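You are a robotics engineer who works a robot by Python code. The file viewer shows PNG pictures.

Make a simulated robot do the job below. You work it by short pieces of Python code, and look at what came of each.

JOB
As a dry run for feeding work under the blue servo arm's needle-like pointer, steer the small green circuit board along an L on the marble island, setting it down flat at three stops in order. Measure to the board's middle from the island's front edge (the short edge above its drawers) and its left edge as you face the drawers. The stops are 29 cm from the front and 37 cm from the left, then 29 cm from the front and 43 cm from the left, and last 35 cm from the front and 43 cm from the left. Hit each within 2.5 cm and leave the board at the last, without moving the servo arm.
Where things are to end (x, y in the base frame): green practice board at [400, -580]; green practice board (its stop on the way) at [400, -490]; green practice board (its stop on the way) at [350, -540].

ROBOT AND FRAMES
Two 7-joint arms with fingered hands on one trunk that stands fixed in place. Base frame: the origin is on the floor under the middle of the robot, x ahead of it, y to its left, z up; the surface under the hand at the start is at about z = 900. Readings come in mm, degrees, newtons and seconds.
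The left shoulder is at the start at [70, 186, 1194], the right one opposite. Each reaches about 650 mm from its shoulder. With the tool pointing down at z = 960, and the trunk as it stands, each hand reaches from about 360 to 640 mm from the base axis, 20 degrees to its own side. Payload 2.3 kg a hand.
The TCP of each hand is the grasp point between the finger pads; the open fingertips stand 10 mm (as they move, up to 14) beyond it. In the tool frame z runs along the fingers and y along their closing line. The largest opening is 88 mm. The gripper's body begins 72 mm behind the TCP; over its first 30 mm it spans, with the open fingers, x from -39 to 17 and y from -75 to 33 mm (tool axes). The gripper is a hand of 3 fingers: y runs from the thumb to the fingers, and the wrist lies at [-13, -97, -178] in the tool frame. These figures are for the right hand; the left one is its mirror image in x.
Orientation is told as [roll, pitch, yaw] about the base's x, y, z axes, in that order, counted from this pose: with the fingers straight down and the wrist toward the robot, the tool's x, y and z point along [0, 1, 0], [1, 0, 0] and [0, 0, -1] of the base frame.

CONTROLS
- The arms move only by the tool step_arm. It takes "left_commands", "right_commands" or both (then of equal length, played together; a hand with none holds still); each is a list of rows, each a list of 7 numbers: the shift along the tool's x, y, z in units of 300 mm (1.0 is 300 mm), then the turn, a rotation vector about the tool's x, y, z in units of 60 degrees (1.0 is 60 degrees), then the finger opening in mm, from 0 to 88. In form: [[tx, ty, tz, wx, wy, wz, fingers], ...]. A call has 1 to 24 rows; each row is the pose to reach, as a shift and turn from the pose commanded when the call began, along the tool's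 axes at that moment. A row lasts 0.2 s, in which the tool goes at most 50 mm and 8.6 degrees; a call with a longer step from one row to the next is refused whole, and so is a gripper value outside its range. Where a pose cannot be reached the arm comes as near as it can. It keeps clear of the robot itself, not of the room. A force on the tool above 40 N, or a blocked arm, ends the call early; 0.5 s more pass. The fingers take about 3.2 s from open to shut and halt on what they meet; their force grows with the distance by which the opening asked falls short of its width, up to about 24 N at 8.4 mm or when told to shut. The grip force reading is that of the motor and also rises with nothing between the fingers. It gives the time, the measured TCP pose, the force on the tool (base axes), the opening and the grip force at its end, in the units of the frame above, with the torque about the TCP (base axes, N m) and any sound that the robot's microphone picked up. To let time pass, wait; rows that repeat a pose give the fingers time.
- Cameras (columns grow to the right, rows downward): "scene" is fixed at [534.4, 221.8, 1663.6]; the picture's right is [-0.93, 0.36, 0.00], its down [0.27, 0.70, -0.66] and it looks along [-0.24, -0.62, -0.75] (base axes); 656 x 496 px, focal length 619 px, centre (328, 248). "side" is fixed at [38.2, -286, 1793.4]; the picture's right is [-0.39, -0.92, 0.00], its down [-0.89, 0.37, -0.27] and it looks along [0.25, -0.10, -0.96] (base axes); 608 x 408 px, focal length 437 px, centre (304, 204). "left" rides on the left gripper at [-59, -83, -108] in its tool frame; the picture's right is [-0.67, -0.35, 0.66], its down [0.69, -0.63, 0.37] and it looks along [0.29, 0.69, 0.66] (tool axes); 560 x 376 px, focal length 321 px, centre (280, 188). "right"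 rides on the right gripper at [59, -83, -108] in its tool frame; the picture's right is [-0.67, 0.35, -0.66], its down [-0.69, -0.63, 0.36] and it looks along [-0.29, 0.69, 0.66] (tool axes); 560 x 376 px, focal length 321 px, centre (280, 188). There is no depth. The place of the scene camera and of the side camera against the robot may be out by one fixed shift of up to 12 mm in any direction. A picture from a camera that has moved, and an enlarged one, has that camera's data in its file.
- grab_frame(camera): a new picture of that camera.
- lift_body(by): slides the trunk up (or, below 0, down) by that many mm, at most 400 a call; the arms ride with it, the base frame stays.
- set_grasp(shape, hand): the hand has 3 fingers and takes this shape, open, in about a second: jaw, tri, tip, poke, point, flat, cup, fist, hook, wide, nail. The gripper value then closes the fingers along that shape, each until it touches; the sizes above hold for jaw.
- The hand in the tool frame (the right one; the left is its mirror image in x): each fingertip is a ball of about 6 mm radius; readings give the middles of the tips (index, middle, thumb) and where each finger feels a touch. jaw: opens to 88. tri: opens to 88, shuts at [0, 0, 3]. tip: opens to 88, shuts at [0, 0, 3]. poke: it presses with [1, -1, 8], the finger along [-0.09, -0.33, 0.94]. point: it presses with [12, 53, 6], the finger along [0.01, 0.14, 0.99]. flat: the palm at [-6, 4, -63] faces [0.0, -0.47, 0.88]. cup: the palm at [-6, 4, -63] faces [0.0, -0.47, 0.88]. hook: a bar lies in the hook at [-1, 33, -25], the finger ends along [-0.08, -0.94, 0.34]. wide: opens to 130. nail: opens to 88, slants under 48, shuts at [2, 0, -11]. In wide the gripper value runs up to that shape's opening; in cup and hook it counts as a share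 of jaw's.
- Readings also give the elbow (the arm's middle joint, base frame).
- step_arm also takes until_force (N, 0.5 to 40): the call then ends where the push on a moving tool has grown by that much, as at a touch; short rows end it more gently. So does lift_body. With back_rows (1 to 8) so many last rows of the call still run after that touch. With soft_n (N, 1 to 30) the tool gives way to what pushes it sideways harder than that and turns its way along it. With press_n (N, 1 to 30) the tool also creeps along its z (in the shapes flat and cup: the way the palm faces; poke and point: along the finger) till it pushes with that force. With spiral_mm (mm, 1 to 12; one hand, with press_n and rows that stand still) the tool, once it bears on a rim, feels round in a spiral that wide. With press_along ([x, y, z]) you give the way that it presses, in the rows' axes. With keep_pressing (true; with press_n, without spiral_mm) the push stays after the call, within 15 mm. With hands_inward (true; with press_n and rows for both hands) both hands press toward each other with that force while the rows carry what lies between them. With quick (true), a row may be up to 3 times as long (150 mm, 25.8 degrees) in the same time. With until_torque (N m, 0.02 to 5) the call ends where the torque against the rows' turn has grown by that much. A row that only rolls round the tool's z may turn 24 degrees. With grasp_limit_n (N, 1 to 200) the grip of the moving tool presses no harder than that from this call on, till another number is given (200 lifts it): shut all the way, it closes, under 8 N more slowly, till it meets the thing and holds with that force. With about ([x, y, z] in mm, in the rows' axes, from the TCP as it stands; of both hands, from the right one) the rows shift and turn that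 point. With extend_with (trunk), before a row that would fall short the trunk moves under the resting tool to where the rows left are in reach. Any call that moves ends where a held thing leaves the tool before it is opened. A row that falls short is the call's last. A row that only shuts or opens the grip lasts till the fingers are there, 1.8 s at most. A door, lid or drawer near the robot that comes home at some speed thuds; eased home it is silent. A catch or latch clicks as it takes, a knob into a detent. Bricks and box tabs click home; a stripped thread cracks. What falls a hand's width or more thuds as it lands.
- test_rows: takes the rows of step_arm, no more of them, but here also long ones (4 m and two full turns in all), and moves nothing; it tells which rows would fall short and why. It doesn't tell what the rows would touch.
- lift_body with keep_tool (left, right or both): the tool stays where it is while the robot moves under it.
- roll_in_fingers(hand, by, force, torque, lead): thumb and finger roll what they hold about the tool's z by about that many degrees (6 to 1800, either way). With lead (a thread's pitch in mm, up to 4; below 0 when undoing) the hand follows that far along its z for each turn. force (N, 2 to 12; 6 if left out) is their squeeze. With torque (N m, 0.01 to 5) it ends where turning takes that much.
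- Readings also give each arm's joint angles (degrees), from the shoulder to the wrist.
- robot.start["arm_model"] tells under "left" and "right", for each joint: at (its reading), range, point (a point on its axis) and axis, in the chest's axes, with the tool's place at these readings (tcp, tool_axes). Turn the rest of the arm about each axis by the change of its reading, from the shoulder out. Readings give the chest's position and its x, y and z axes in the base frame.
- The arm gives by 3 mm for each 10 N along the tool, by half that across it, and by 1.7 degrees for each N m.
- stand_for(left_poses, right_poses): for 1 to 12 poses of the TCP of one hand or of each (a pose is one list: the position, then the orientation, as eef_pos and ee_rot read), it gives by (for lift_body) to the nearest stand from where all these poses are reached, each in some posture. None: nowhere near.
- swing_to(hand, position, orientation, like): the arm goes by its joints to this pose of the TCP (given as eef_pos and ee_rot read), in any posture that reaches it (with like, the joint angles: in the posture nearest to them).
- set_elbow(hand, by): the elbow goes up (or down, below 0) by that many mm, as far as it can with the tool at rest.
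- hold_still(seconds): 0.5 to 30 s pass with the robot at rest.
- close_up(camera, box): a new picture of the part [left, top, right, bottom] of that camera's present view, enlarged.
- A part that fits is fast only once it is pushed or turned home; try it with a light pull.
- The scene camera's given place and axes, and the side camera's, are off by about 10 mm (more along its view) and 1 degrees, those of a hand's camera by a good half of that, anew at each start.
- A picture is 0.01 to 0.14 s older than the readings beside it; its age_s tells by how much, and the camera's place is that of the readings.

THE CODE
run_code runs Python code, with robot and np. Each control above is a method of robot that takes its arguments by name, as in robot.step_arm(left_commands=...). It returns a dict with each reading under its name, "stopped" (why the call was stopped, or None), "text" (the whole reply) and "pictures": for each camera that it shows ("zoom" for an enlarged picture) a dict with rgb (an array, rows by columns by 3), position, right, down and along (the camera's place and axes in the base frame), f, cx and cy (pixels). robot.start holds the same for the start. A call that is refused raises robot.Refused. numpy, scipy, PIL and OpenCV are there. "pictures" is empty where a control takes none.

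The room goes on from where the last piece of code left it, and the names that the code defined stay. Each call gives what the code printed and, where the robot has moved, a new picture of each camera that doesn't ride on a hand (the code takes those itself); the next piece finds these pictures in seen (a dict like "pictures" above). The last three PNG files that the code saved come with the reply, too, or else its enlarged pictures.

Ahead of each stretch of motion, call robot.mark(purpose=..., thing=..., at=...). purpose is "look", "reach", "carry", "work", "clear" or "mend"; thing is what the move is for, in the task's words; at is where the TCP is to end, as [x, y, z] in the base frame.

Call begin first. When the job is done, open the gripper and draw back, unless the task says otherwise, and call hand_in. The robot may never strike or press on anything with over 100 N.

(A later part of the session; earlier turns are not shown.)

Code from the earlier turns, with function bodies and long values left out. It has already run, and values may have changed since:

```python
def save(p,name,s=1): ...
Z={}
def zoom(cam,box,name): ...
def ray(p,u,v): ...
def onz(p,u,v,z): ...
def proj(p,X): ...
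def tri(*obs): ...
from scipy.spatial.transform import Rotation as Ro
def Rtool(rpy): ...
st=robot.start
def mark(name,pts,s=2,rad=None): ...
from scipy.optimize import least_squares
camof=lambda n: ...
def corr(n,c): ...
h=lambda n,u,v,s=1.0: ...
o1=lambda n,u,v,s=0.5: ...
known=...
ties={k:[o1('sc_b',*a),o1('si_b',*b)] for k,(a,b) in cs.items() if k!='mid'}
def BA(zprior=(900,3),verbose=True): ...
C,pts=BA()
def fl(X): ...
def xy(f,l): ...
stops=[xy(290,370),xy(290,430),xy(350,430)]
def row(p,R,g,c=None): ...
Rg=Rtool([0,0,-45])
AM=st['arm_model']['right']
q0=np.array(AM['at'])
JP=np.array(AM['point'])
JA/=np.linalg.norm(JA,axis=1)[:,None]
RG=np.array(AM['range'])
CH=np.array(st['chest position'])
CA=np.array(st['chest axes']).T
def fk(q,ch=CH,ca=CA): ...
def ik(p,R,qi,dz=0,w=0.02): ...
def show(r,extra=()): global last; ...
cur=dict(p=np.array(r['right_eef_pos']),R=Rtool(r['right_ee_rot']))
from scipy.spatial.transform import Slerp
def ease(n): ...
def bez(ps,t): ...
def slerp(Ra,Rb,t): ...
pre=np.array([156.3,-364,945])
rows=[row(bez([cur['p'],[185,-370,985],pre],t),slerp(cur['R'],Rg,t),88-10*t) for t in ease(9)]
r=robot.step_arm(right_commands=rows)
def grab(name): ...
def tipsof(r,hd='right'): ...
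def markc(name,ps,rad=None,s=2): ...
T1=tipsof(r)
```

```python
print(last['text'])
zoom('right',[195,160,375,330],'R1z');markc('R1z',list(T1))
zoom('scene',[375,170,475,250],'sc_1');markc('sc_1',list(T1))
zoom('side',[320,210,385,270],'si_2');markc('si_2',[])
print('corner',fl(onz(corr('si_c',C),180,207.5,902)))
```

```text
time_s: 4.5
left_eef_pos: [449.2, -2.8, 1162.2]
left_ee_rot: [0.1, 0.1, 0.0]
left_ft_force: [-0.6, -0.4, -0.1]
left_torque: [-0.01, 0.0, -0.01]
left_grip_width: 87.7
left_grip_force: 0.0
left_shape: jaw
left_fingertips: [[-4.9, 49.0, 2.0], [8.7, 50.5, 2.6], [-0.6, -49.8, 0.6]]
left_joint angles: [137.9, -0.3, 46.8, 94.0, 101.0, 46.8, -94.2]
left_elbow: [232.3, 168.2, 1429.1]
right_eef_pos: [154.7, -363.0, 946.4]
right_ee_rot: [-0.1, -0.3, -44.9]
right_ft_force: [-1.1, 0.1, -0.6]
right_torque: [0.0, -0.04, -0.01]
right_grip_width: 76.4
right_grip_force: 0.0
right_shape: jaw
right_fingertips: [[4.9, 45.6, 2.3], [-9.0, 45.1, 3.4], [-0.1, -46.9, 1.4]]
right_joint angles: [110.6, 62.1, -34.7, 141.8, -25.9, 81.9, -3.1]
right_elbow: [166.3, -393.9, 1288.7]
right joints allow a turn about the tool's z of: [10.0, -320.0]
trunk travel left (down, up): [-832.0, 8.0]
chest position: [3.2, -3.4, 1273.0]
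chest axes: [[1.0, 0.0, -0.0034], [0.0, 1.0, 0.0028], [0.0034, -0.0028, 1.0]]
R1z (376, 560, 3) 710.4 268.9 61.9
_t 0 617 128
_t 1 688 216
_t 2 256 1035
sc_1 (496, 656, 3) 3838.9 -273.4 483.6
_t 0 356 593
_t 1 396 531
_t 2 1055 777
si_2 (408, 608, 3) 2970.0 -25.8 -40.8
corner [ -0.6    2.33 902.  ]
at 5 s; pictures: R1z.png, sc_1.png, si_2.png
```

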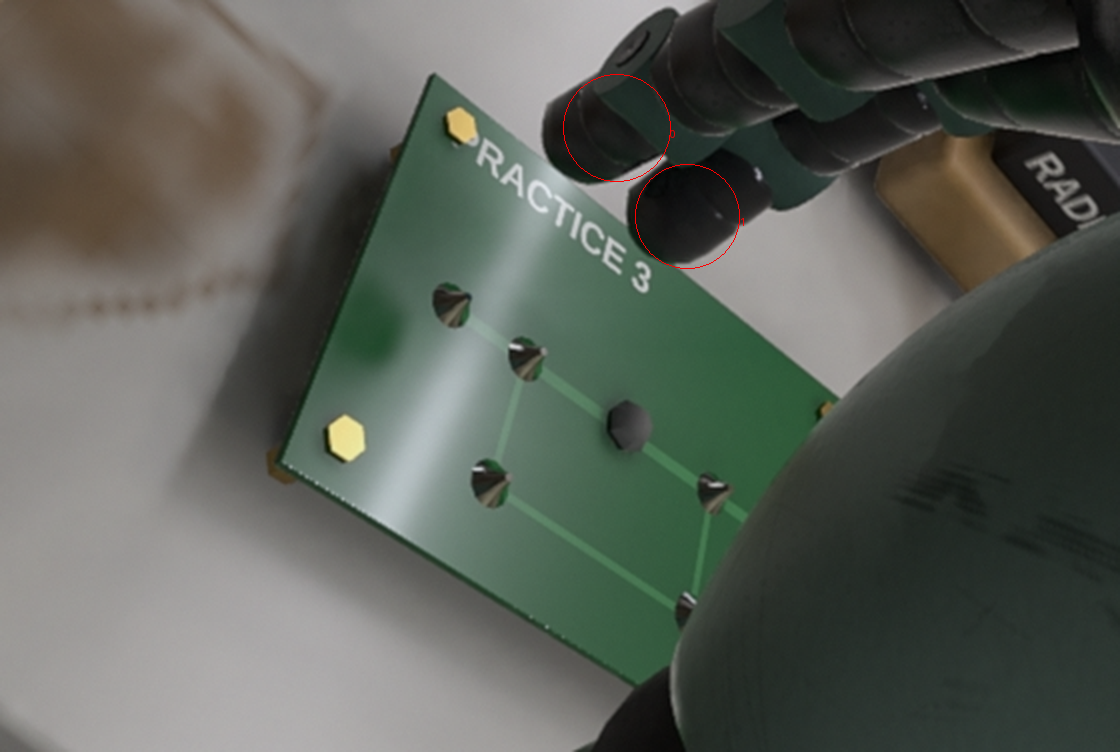

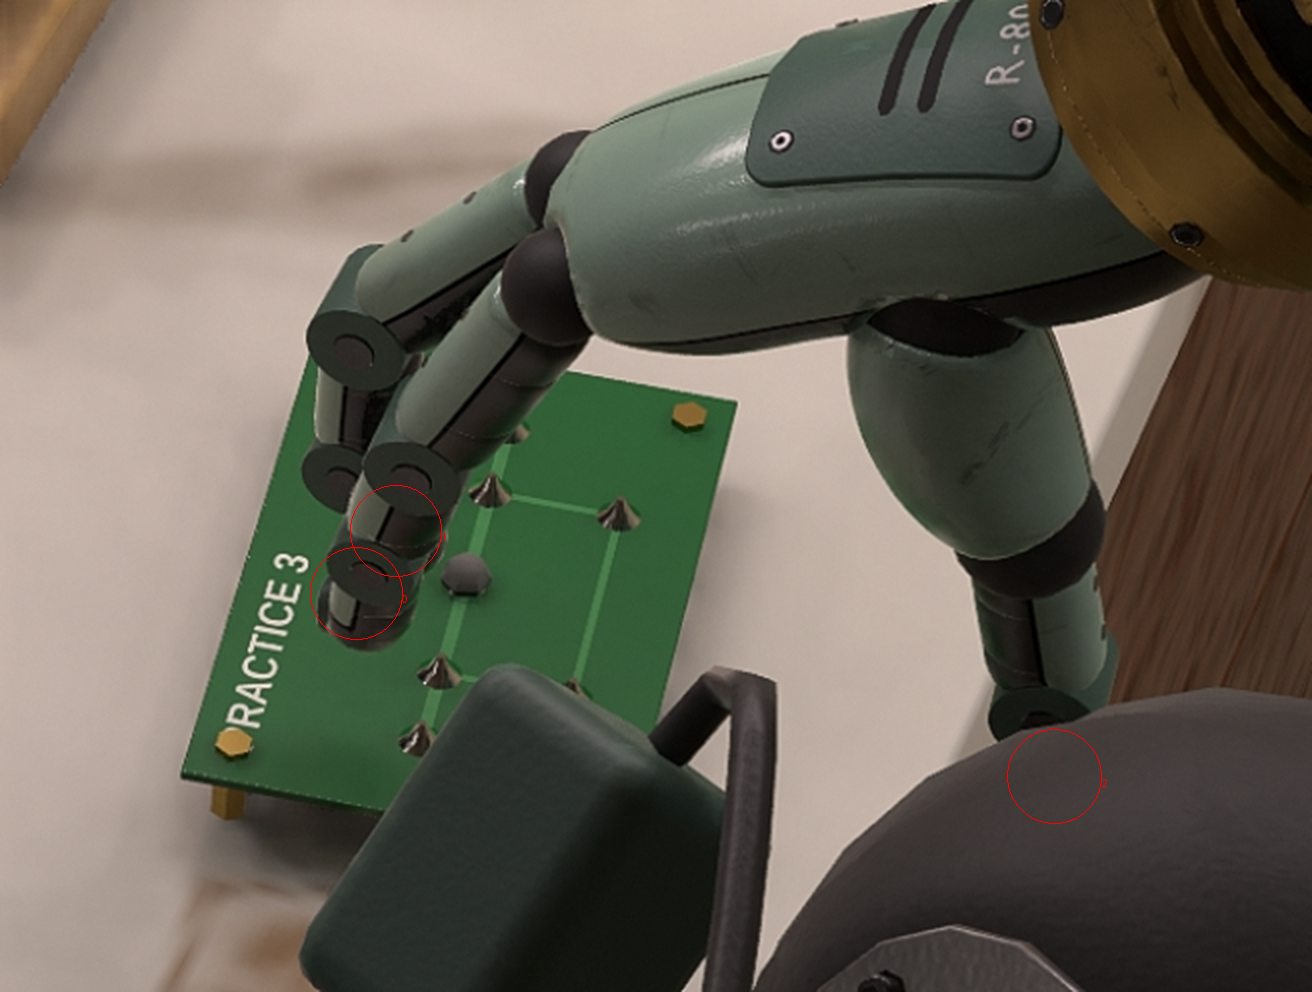

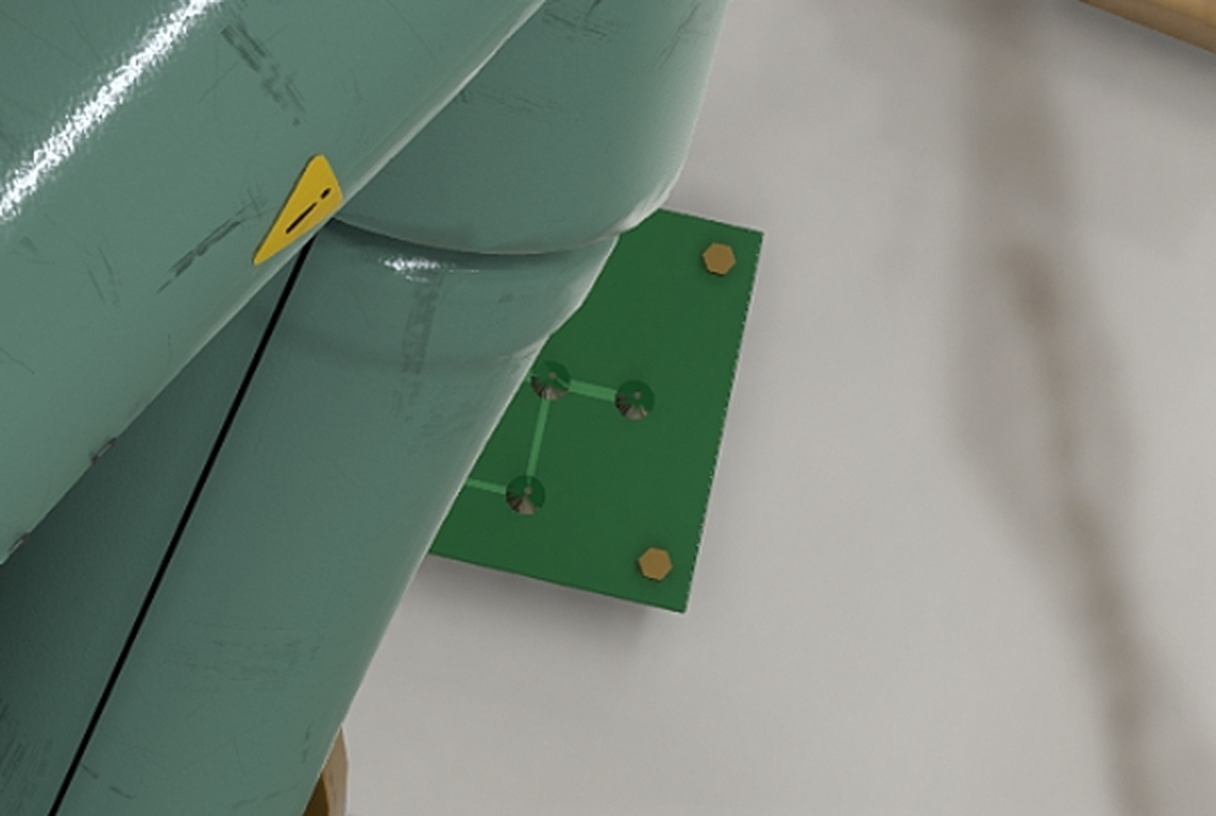

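```python
new={'A1':[h('R1z',435,73,.5),h('sc_1',181,773,.5)],'B1':[h('si_2',763,233,.5)],'C1':[h('si_2',685,611,.5),h('sc_1',737,402,.5)],'D1':[h('R1z',281,462,.5)],'M1':[h('R1z',630,425,.7),h('sc_1',466,576,.7)],
'nutA':[h('R1z',462,124,.5),h('sc_1',234,741,.5)],'c4':[h('R1z',712,494,.7),h('sc_1',489,495,.7),h('si_2',550,382,.7)]}
for k,obs in new.items():
    print(k,[onz(corr(n,C),u,v,914.1).round(1) for n,u,v,s in obs])
    if len(obs)>1: ties[k]=obs
known+= [(T1[0],[h('R1z',598,130),h('sc_1',367,604)]),(T1[1],[h('R1z',680,213)])]
ties['T_corner']=[h('S',657,977,4),h('L0',866,539,3),h('si_c',360,415,1)]
ties['wood_fl']=[h('sc_a',369,735,1.5),h('R1',793,163,2)]
ties['T_v2'].append(h('R1',689,136,2.5))
C,pts=BA()
for k in ('A','B','C','D','A1','C1','M1','c4','nutA','fa_b','wb_bn','el','wood_fl','wood_nl','psu_nr','T_corner'): print(k,pts[k].round(1),fl(pts[k]).round(1))
zb=np.mean([pts[k][2] for k in ('A1','C1')])
Q={k:np.mean([onz(corr(n,C),u,v,zb) for n,u,v,s in new[k]],0) for k in ('A1','B1','C1','D1')}
print(Q)
B1=np.mean(list(Q.values()),0);dl=(Q['B1']-Q['A1']+Q['C1']-Q['D1'])/2;df=(Q['A1']-Q['D1']+Q['B1']-Q['C1'])/2
print(B1,fl(B1),np.linalg.norm(dl),np.linalg.norm(df),np.degrees(np.arctan2(df[1],df[0])),np.degrees(np.arctan2(dl[1],dl[0]))+90)
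# foot height
p=corr('sc_1',C);n=pts['nutA']
for hh in (9,10,11,12,13,14): print(hh,proj(p,[n[0]+1,n[1]+2.2,n[2]-hh])*2)
```

```text
A1 [array([ 210.4, -394.6,  914.1]), array([ 211.7, -395.7,  914.1])]
B1 [array([ 158.9, -467.6,  914.1])]
C1 [array([ 111.4, -432.8,  914.1]), array([ 111.1, -432.5,  914.1])]
D1 [array([ 163.2, -360.5,  914.1])]
M1 [array([ 161.3, -414.7,  914.1]), array([ 160.7, -415.4,  914.1])]
nutA [array([ 203.2, -397.3,  914.1]), array([ 202.7, -398.5,  914.1])]
c4 [array([ 150.5, -427.2,  914.1]), array([ 151.1, -428.3,  914.1]), array([ 150.6, -428.6,  914.1])]
cost 19.239497106270303 max 4.105191305080702 zt 901.9029798053873
[[ 3.73  3.47 -3.92 -0.11 -1.13  0.08]
 [ 3.11  5.41 -2.22 -0.48 -0.27  0.23]
 [ 0.57 -4.32 20.53  0.06  0.14  0.19]
 [ 8.65  3.04 -7.7  -0.06  0.25  0.25]]
A [ 209.  -354.3  913.4] [ 57.5 403.9 913.4]
B [ 146.  -417.1  913.5] [ 57.3 492.9 913.5]
C [ 104.3 -375.2  913.5] [ -1.7 492.8 913.5]
D [ 167.  -312.8  913.5] [ -1.6 404.3 913.5]
A1 [ 211.5 -397.8  912.2] [ 90.  433.  912.2]
C1 [ 111.5 -433.8  913.3] [ 44.7 529.1 913.3]
M1 [ 161.5 -415.5  914.5] [ 67.2 480.8 914.5]
c4 [ 151.  -429.8  912.9] [ 69.8 498.4 912.9]
nutA [ 203.4 -398.8  914.2] [ 85.  439.4 914.2]
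fa_b [ 336.1 -530.5 1137. ] [ 272.   438.7 1137. ]
wb_bn [ 390.3 -494.3 1137.6] [ 284.7  374.8 1137.6]
el [ 235.6 -593.  1149.7] [ 245.1  554.  1149.7]
wood_fl [ 364.8 -675.5  919.5] [394.7 520.9 919.5]
wood_nl [ 197.7 -506.4  922.2] [157.  519.5 922.2]
psu_nr [ 410.5 -381.8 1051.6] [ 219.4  280.9 1051.6]
T_corner [451.9 -30.1 902. ] [ -0.   3. 902.]
{'A1': array([ 211.46, -397.27,  912.76]), 'B1': array([ 159.3 , -468.78,  912.76]), 'C1': array([ 111.37, -434.01,  912.76]), 'D1': array([ 163.66, -362.8 ,  912.76])}
[ 161.45 -415.71  912.76] [ 67.29 481.02 912.76] 88.43230348976371 59.07129623215787 -35.875700308857375 -36.19734169043251
9 [229.97 800.89]
10 [229.52 805.94]
11 [229.08 810.98]
12 [228.63 816.02]
13 [228.18 821.04]
14 [227.74 826.06]
at 5 s; pictures: none, as the robot has not moved
```

```python
cur=dict(p=pre.copy(),R=Rg.copy())
R1=Rtool([0,0,-36]);G=np.array([161.8,-415.5,922.])
robot.mark(purpose='reach',thing='small green circuit board',at=[162,-415,913])
def go(path,test=True,**kw):
    """path: list of (p,R,g) absolute"""
    global cur
    rows=[row(p,R,g) for p,R,g in path]
    if test:
        t=robot.test_rows(right_commands=rows)['text']
        if 'every row is in reach' not in t: print('NOT RUN',t);return None
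    r=robot.step_arm(right_commands=rows,**kw)
    if r['stopped']: cur=dict(p=np.array(r['right_eef_pos']),R=Rtool(r['right_ee_rot']))
    else: cur=dict(p=np.array(path[-1][0],float),R=path[-1][1])
    show(r);return r
cp=[cur['p'],[G[0],G[1],945],[G[0],G[1],945],G]
path=[(bez(cp,t),slerp(Rg,R1,t/0.7),78) for t in ease(6)]
print([p.round(0) for p,_,_ in path])
r=go(path)
T2=tipsof(r);print(T2)
zoom('right',[130,120,390,376],'R2z');markc('R2z',list(T2)+list(Q.values()),[6,6,6,1,1,1,1])
zoom('scene',[370,170,470,250],'sc_2');markc('sc_2',list(T2)+list(Q.values()),[6,6,6,1,1,1,1])
```

```text
[array([ 158., -380.,  945.]), array([ 160., -398.,  944.]), array([ 161., -409.,  942.]), array([ 162., -414.,  937.]), array([ 162., -415.,  929.]), array([ 162., -416.,  922.])]
stopped None
time_s 6.1
right_eef_pos [159.5, -414.3, 922.8]
right_ee_rot [0.1, -0.3, -36.2]
right_ft_force [0.0, 0.4, 0.7]
right_torque [0.01, -0.04, 0.0]
right_grip_width 76.4
right_grip_force 0.1
right_fingertips [[4.9, 45.6, 2.3], [-9.0, 45.1, 3.4], [-0.1, -46.9, 1.4]]
right_joint angles [108.8, 62.0, -39.2, 123.9, -38.6, 69.9, 5.1]
right_elbow [165.8, -392.8, 1289.6]
chest position [3.1, -3.9, 1273.0]
trunk travel left (down, up) [-832.0, 8.0]
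NEW right joints allow a turn about the tool's z of [360.0, -300.0]
[[ 199.2  -437.28  920.75]
 [ 190.6  -448.2   919.62]
 [ 121.6  -386.68  921.15]]
R2z (376, 560, 3) 471.7 309.4 99.9
_t 0 670 194
_t 1 717 254
_t 2 422 809
_t 3 432 91
_t 4 797 449
_t 5 705 812
_t 6 169 397
sc_2 (496, 656, 3) 3838.9 -242.4 483.6
_t 0 212 508
_t 1 237 445
_t 2 894 608
_t 3 245 773
_t 4 379 328
_t 5 798 403
_t 6 683 856
at 6 s; pictures: scene, side, R2z.png, sc_2.png
```

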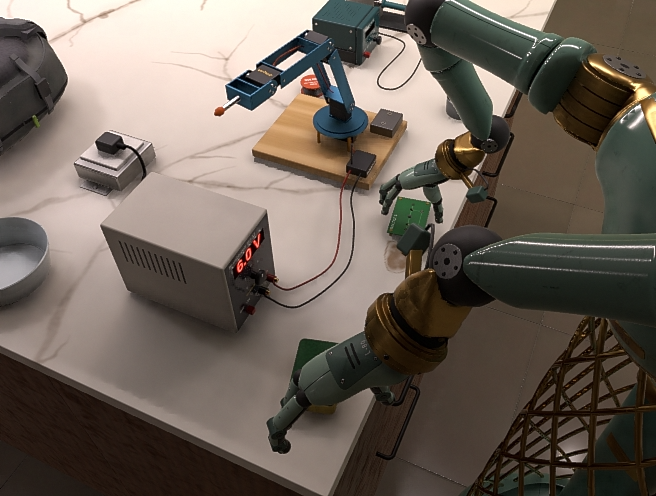

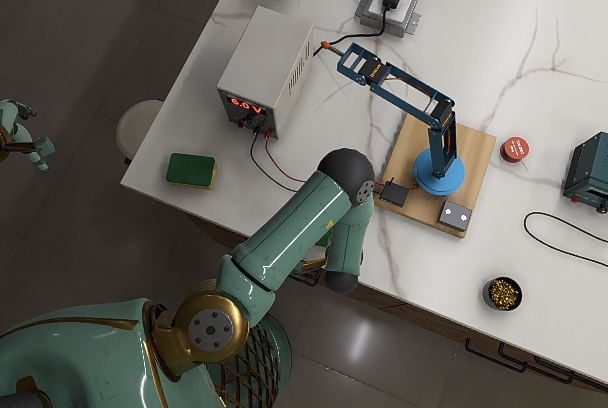

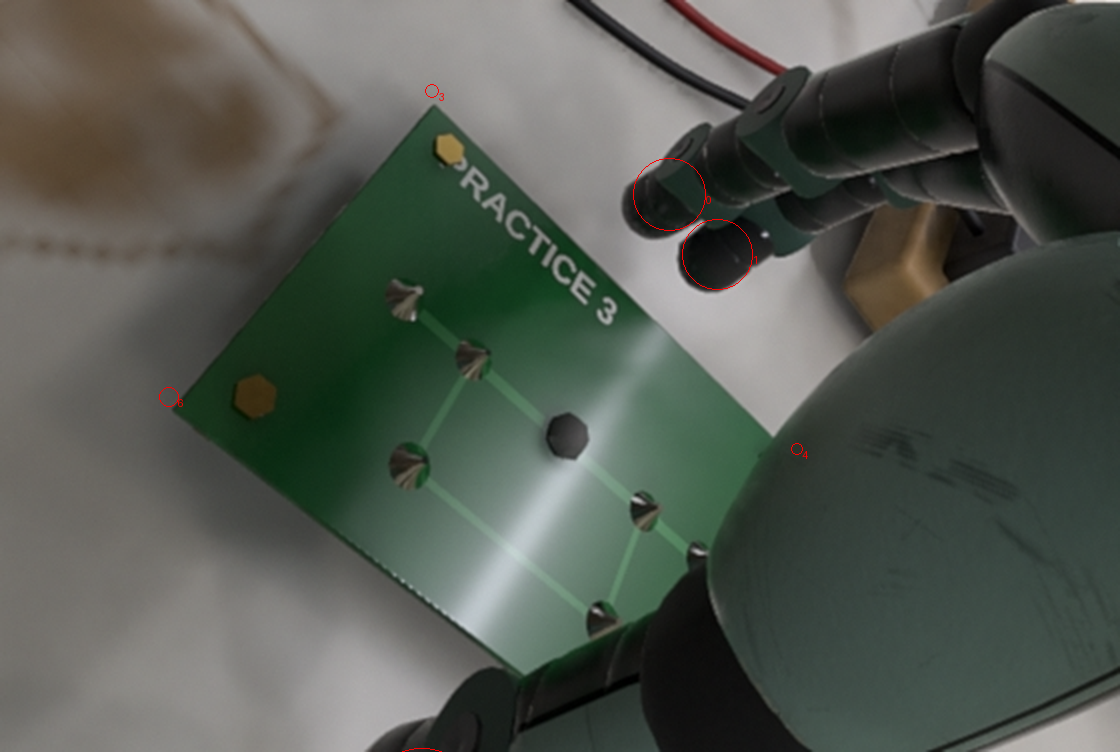

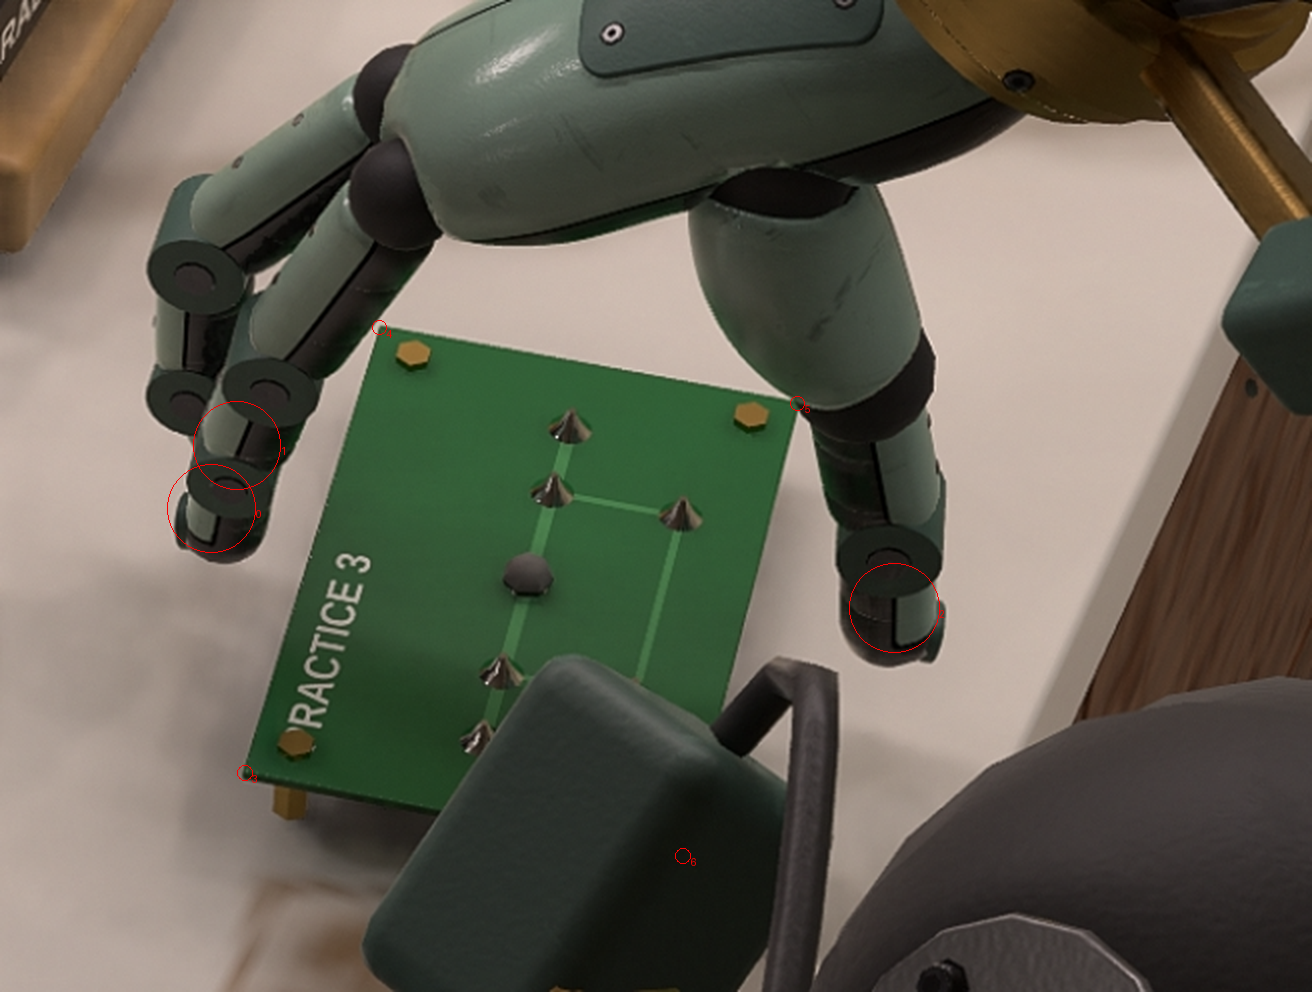

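```python
G2=np.array([164.0,-417.0])
path=[(np.r_[G2,z],R1,72) for z in (917.5,914,912,910.7,909.5,908.3,907.1,906)]
r=go(path,until_force=2.5)
print(r['text'][:300]);print(tipsof(r))
```

```text
stopped stopped in row 8 (right hand): the force on the tool changed by as much as was asked; the commanded pose now lies on the row's line, as far along as the tool got
time_s 8.2
right_eef_pos [162.6, -417.1, 909.3]
right_ee_rot [0.0, -0.4, -36.2]
right_ft_force [0.6, 0.0, 0.8]
right_torque [-0.05, -0.01, -0.05]
right_grip_width 70.4
right_grip_force 0.1
right_fingertips [[5.1, 42.5, 2.4], [-8.6, 40.5, 2.6], [-0.4, -43.4, 1.8]]
right_joint angles [106.3, 64.8, -34.1, 120.6, -37.7, 67.4, 2.9]
right_elbow [157.9, -396.3, 1279.5]
chest position [3.2, -3.8, 1273.0]
trunk travel left (down, up) [-832.0, 8.0]
NEW right_touch [None, [-7.2, 43.6, 10.5], None]
NEW right joints allow a turn about the tool's z of [360.0, -300.0]
NEW stopped in row 8 (right hand) the force on the tool changed by as much as was asked; the commanded pose now lies on the row's line, as far along as the tool got
time_s: 8.2
left_eef_pos: [449.0, -4.0, 1162.4]
left_ee_rot: [0.1, 0.1, 0.0]
left_ft_force: [0.2, 0.8, 0.4]
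left_torque: [0.01, 0.0, -0.02]
left_grip_width: 87.7
left_grip_force: 0.1
left_shape: jaw
left_fingertips: [[-4.9, 49.0, 2.0], [8.7, 50.5, 2.6], [-0.6, -49.8, 0.6]]
left_joint angles: [137.8,
[[ 199.92 -438.09  907.2 ]
 [ 190.22 -447.97  906.98]
 [ 127.35 -391.8   907.2 ]]
at 8 s; pictures: scene, side
```

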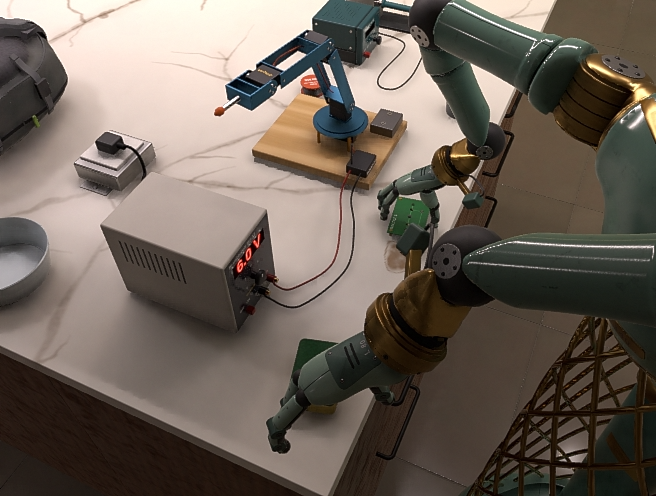

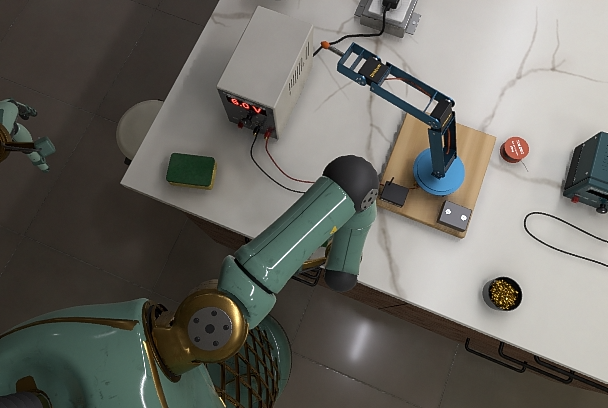

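```python
cur=dict(p=np.r_[G2,908.6],R=R1)
pg=np.r_[G2,910.1]
r=go([(pg,R1,66),(pg,R1,45),(pg,R1,45)],grasp_limit_n=7)
T3=tipsof(r);print(T3)
zoom('right',[130,120,390,376],'R3z');markc('R3z',list(T3)+list(Q.values()),[6,6,6,1,1,1,1])
zoom('scene',[370,170,470,250],'sc_3');markc('sc_3',list(T3)+list(Q.values()),[6,6,6,1,1,1,1])
```

```text
stopped None
time_s 10.0
right_eef_pos [161.3, -416.4, 910.8]
right_ee_rot [0.1, -0.3, -36.2]
right_ft_force [0.4, 0.5, -0.4]
right_torque [0.0, -0.01, -0.01]
right_grip_width 47.3
right_grip_force 7.2
right_fingertips [[4.8, 30.9, 3.1], [-8.5, 28.4, 4.1], [0.1, -30.4, 3.4]]
right_joint angles [106.5, 64.5, -34.7, 121.1, -37.8, 67.8, 3.0]
right_elbow [160.3, -397.5, 1277.2]
chest position [3.2, -3.9, 1273.0]
trunk travel left (down, up) [-832.0, 8.0]
NEW left_mean force [-0.35, 0.35, 0.25]
NEW right_mean force [0.11, 0.15, -0.13]
NEW right_touch [[6.6, 32.3, -8.4], None, [-0.5, -27.5, -1.1]]
NEW right joints allow a turn about the tool's z of [360.0, -300.0]
[[ 189.09 -430.78  907.87]
 [ 179.22 -440.04  906.83]
 [ 136.85 -398.37  907.24]]
R3z (376, 560, 3) 471.7 309.4 99.9
_t 0 636 267
_t 1 682 334
_t 2 485 659
_t 3 466 76
_t 4 844 454
_t 5 762 844
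_t 6 195 402
sc_3 (496, 656, 3) 3838.9 -242.4 483.6
_t 0 294 587
_t 1 331 529
_t 2 742 651
_t 3 245 773
_t 4 379 328
_t 5 798 403
_t 6 683 856
at 10 s; pictures: scene, side, R3z.png, sc_3.png
```

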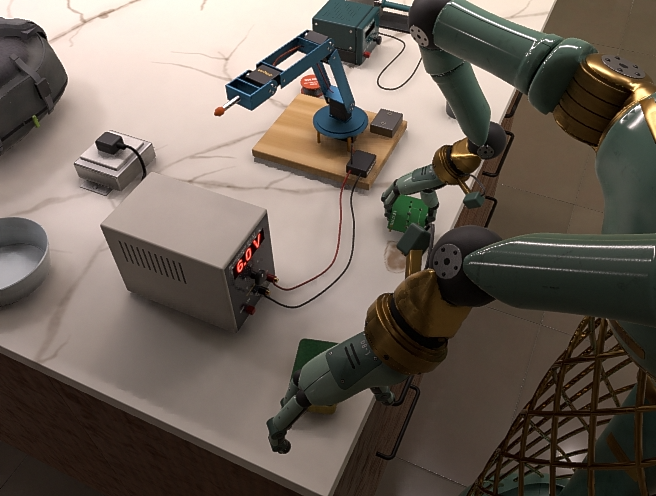

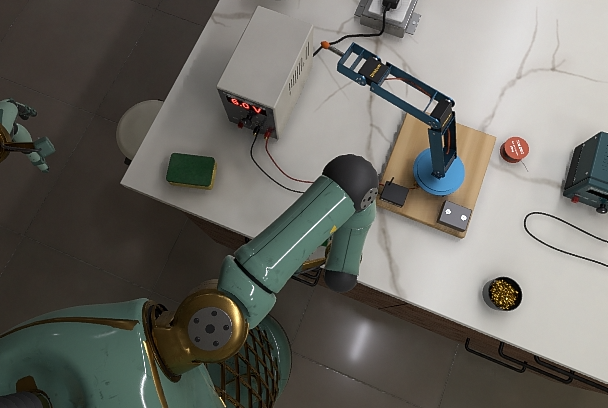

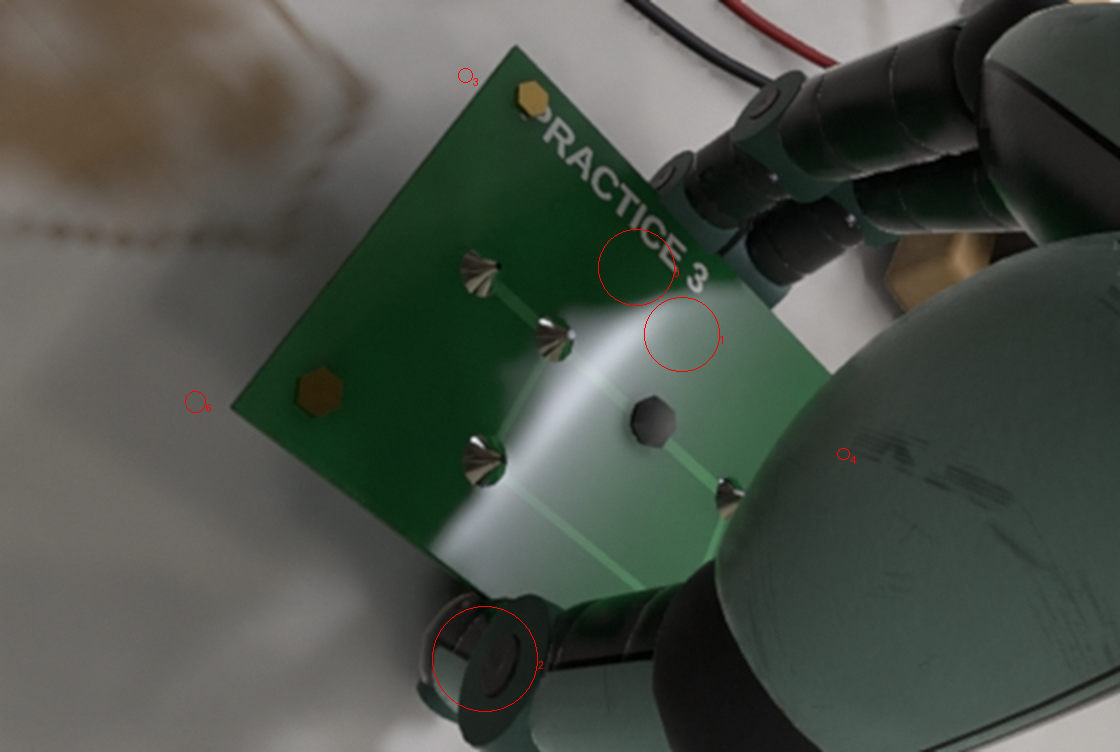

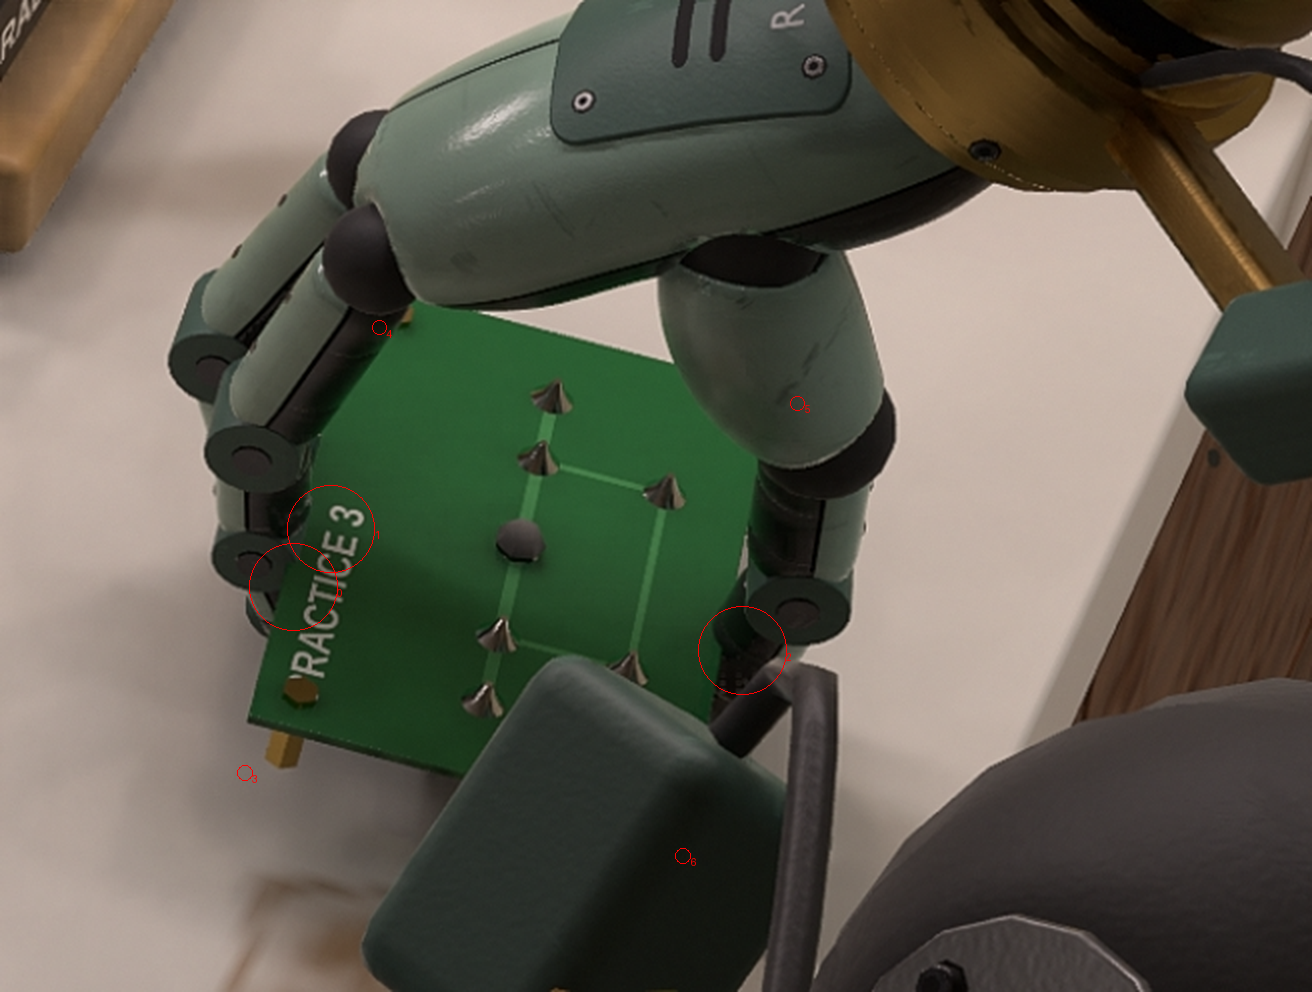

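```python
tc=lambda *o: tri(*[(corr(n,C),u/2,v/2) for n,u,v in o])
pT=np.array(last['right_eef_pos']);RT=Rtool(last['right_ee_rot'])
for k,a,b in [('A',(516,46),(248,718)),('M',(653,421),(520,541)),('c1',(478,274),(483,703)),('c4',(730,498),(538,462))]:
    X,e=tc(('R3z',*a),('sc_3',*b));print(k,X,e,RT.T@(X-pT))
X,e=tc(('sc_arm',638,580),('si_a',92,739));camT=Rtool(st['right_ee_rot']).T@(X-st['right_eef_pos']);print('cam housing',X,e,camT)
Z['sc_now']=seen['scene'];Z['si_now']=seen['side']
for yaw in (-45,-40,-36):
    Rr=Rtool([0,0,yaw])
    for s in stops:
        p=np.r_[s,911];print(yaw,'cam',fl(p+Rr@camT).round(0),'wrist',fl(p+Rr@[-13,-97,-178]).round(0))
qn=np.array(last['right_joint angles'])
for dz in (80,40,0,-40):
    q=qn.copy();print('dz',dz)
    for p,y in [([175,-420,960],-36),([280,-450,960],-38),(np.r_[stops[0],950],-40),(np.r_[stops[0],911],-40),(np.r_[stops[1],911],-42),(np.r_[stops[2],911],-45)]:
        q,e=ik(np.array(p),Rtool([0,0,y]),q,dz);j=fk(q,CH+[0,0,dz])[2]
        print(np.round(p),y,q.round(0),round(e,1),'elbow',fl(j[3]).round(0),'wrist',fl(j[5]).round(0))
zoom('scene',[240,140,400,320],'sc_cab');markc('sc_cab',[])
```

```text
A [ 211.2 -398.4  922.6] [0.4, 0.4] [ 44.02  29.7  -11.57]
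M [ 162.  -418.1  919.3] [0.3, 0.3] [-0.94  1.61 -8.49]
c1 [ 179.1 -392.9  918.4] [0.1, 0.1] [29.49  0.52 -7.55]
c4 [ 152.2 -432.5  917.6] [0.3, 0.3] [-18.35   2.2   -6.82]
cam housing [ 175.6 -282.5 1201.8] [0.2, 0.2] [  63.71  -93.79 -127.68]
-45 cam [ 196.  306. 1039.] wrist [ 193.  383. 1089.]
-45 cam [ 196.  366. 1039.] wrist [ 193.  443. 1089.]
-45 cam [ 256.  366. 1039.] wrist [ 253.  443. 1089.]
-40 cam [ 191.  315. 1039.] wrist [ 195.  391. 1089.]
-40 cam [ 191.  375. 1039.] wrist [ 195.  451. 1089.]
-40 cam [ 251.  375. 1039.] wrist [ 255.  451. 1089.]
-36 cam [ 187.  322. 1039.] wrist [ 196.  398. 1089.]
-36 cam [ 187.  382. 1039.] wrist [ 196.  458. 1089.]
-36 cam [ 247.  382. 1039.] wrist [ 256.  458. 1089.]
dz 80
[ 175 -420  960] -36 [118.  50. -50. 129. -41.  68.  14.] 0.0 elbow [  61.  428. 1322.] wrist [ -14.  502. 1138.]
[ 280 -450  960] -38 [119.  40. -37. 113. -31.  43.  24.] 0.0 elbow [  61.  384. 1340.] wrist [  81.  446. 1138.]
[ 397. -495.  950.] -40 [107.  44. -14.  72. -34.   8.  30.] 0.0 elbow [  69.  385. 1299.] wrist [ 195.  391. 1128.]
[ 397. -495.  911.] -40 [ 93.  45.  -5.  63. -35.   9.  32.] 0.0 elbow [  70.  383. 1261.] wrist [ 195.  391. 1089.]
[ 355. -537.  911.] -42 [ 92.  59.   5.  60. -47.   6.  28.] 0.0 elbow [  64.  437. 1256.] wrist [ 194.  448. 1089.]
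[ 397. -580.  911.] -45 [ 58.  51.  47.  12. -16. -21. -11.] 11.1 elbow [  48.  413. 1178.] wrist [ 239.  439. 1089.]
dz 40
[ 175 -420  960] -36 [123.  41. -61. 135. -47.  70.  22.] 0.0 elbow [  56.  403. 1312.] wrist [ -14.  502. 1138.]
[ 280 -450  960] -38 [125.  30. -47. 118. -39.  44.  36.] 0.0 elbow [  49.  359. 1329.] wrist [  81.  446. 1138.]
[ 397. -495.  950.] -40 [118.  42. -21.  79. -45.   7.  41.] 0.0 elbow [  63.  385. 1294.] wrist [ 195.  391. 1128.]
[ 397. -495.  911.] -40 [106.  42. -16.  72. -43.  10.  42.] 0.0 elbow [  69.  377. 1260.] wrist [ 195.  391. 1089.]
[ 355. -537.  911.] -42 [111.  56. -13.  70. -53.   7.  39.] 0.0 elbow [  64.  432. 1256.] wrist [ 194.  448. 1089.]
[ 397. -580.  911.] -45 [ 72.  56.  37.  21. -20. -24.  -7.] 0.3 elbow [  59.  422. 1174.] wrist [ 253.  443. 1089.]
dz 0
[ 175 -420  960] -36 [128.  32. -72. 140. -55.  71.  30.] 0.0 elbow [  45.  378. 1300.] wrist [ -14.  502. 1138.]
[ 280 -450  960] -38 [128.  21. -56. 122. -49.  46.  50.] 0.0 elbow [  32.  332. 1310.] wrist [  81.  446. 1138.]
[ 397. -495.  950.] -40 [114.  21. -46.  83. -73.  27.  95.] 0.0 elbow [  49.  314. 1262.] wrist [ 194.  391. 1128.]
[ 397. -495.  911.] -40 [105.  23. -43.  79. -64.  28.  89.] 0.0 elbow [  57.  313. 1230.] wrist [ 195.  391. 1089.]
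[ 355. -537.  911.] -42 [104.  31. -47.  77. -66.  33.  87.] 0.0 elbow [  66.  347. 1225.] wrist [ 194.  448. 1089.]
[ 397. -580.  911.] -45 [ 84.  36. -55.  40. -84.  37. 134.] 0.1 elbow [  68.  369. 1164.] wrist [ 253.  443. 1089.]
dz -40
[ 175 -420  960] -36 [130.  23. -82. 142. -65.  72.  40.] 0.0 elbow [  30.  351. 1281.] wrist [ -14.  502. 1138.]
[ 280 -450  960] -38 [127.  11. -65. 124. -60.  52.  66.] 0.0 elbow [  16.  300. 1278.] wrist [  81.  446. 1138.]
[ 397. -495.  950.] -40 [112.  13. -60.  85. -76.  40. 107.] 0.0 elbow [  37.  286. 1224.] wrist [ 194.  391. 1128.]
[ 397. -495.  911.] -40 [105.  15. -56.  83. -68.  38. 102.] 0.0 elbow [  45.  288. 1199.] wrist [ 195.  391. 1089.]
[ 355. -537.  911.] -42 [105.  24. -59.  81. -68.  42.  97.] 0.0 elbow [  59.  323. 1195.] wrist [ 194.  448. 1089.]
[ 397. -580.  911.] -45 [ 91.  33. -65.  47. -81.  43. 133.] 0.0 elbow [  69.  355. 1147.] wrist [ 253.  443. 1089.]
sc_cab (496, 656, 3) 1706.2 350.0 297.6
at 10 s; pictures: sc_cab.png
```

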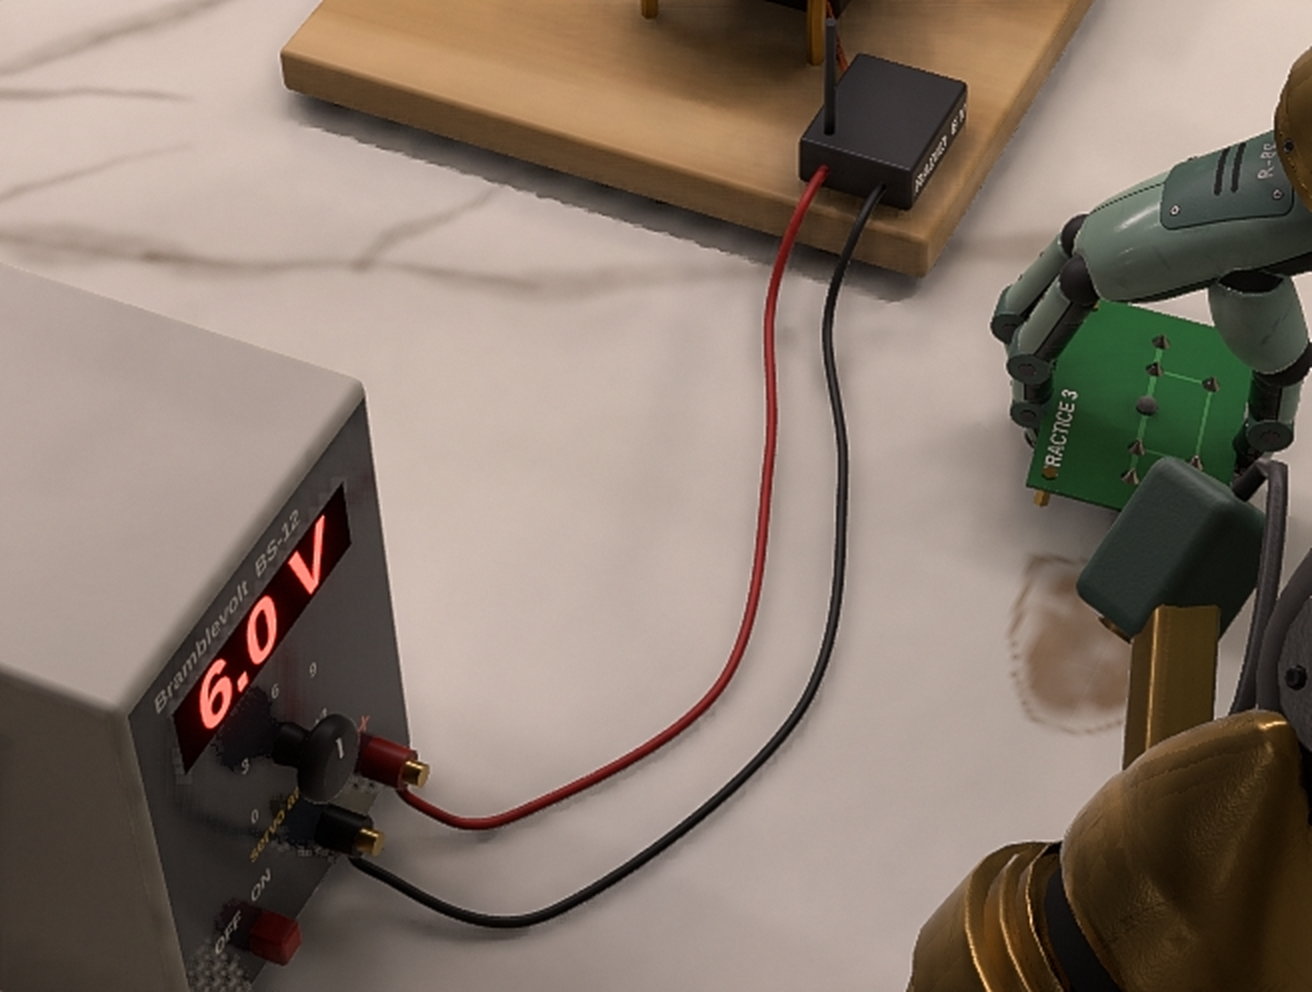

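```python
Rs=Rtool(st['right_ee_rot']);ps=np.array(st['right_eef_pos'])
W=np.array([-13,-97,-178.]);ax=np.array([0,.602,.798])
markc('sc_arm',[ps+Rs@(W+ax*d) for d in (0,55,75,120)],[30,34,34,24])
markc('si_a',[ps+Rs@(W+ax*d) for d in (0,55,75)],[30,34,34])
def seg(a,b,n=30): return np.linspace(a,b,n)
dn=np.array([0,0,-12.5])
servo=np.vstack([seg(pts['wb_bn'],pts['el']+dn),seg(pts['wb_bn']-2*dn,pts['el']-dn),seg(pts['wb_bn'],pts['wb_tf']+2*dn),seg(pts['tip']+[0,0,-7],(pts['wb_bn']+pts['wb_tf'])/2+[0,0,-7]),seg(pts['wb_tf']+2*dn,pts['el']+dn+pts['wb_tf']-pts['wb_tn']),seg(pts['el']+[8,8,-5],pts['sh']+[8,8,0])])
psu=np.vstack([seg(pts['psu_nr'],pts['psu_fr']),seg(pts['psu_nr'],pts['psu_nr']-[0,0,150]),seg(pts['psu_nr'],pts['psu_nl'])])
e1=np.array([1.,0,0]);e2=np.cross(ax,e1);th=np.linspace(0,2*np.pi,24)
cuff=np.vstack([W+ax*d+35*(np.outer(np.cos(th),e1)+np.outer(np.sin(th),e2)) for d in (52,78)])
from scipy.spatial.distance import cdist
def clear(p,R):
    o={}
    for nm,ob in (('servo',servo),('psu',psu)):
        o[nm]=[round(cdist([p+R@W],ob).min()-30),round(cdist(p+cuff@R.T,ob).min()),round(cdist([p+R@camT],ob).min()-19)]
    return o
for z in (975,950,911): print(z,clear(np.r_[stops[0],z],R1))
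for z in (930,911): print(z,clear(np.r_[stops[1],z],Rg))
for pit in (0,-3,-5):
    for z in (920,911): print(pit,z,clear(np.r_[stops[2],z],Rtool([0,pit,-45])))
S1=np.r_[stops[0],972]
cp=[cur['p'],cur['p']+[0,0,70],np.r_[(cur['p'][:2]+S1[:2])/2,975],S1]
path=[(bez(cp,t),R1,45) for t in ease(13)]
for p,_,_ in path: print(fl(p).round(0))
print(robot.test_rows(right_commands=[row(*a) for a in path])['text'])
```

```text
_t 0 537 257
_t 1 408 425
_t 2 364 484
_t 3 267 611
_t 0 287 631
_t 1 250 587
_t 2 238 572
975 {'servo': [52, 24, 97], 'psu': [127, 85, 54]}
950 {'servo': [52, 39, 107], 'psu': [112, 76, 39]}
911 {'servo': [65, 74, 130], 'psu': [95, 77, 33]}
930 {'servo': [50, 53, 100], 'psu': [144, 127, 70]}
911 {'servo': [59, 71, 114], 'psu': [138, 127, 70]}
0 920 {'servo': [13, 58, 76], 'psu': [138, 127, 66]}
0 911 {'servo': [21, 67, 84], 'psu': [136, 127, 67]}
-3 920 {'servo': [21, 61, 83], 'psu': [137, 127, 67]}
-3 911 {'servo': [29, 70, 91], 'psu': [135, 127, 68]}
-5 920 {'servo': [28, 64, 87], 'psu': [136, 127, 67]}
-5 911 {'servo': [35, 73, 96], 'psu': [134, 127, 69]}
[ 71. 480. 919.]
[ 74. 478. 930.]
[ 80. 475. 941.]
[ 91. 469. 952.]
[107. 462. 960.]
[127. 451. 966.]
[151. 440. 970.]
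[177. 427. 972.]
[204. 413. 973.]
[230. 400. 973.]
[254. 388. 973.]
[275. 378. 972.]
[290. 370. 972.]
every row is in reach
right fingertips at the last pose, as now bent (base frame): [[423.0, -508.0, 971.0], [412.0, -518.0, 971.0], [371.0, -476.0, 971.0]]
at 10 s; pictures: scene, side, sc_arm.png, si_a.png
```

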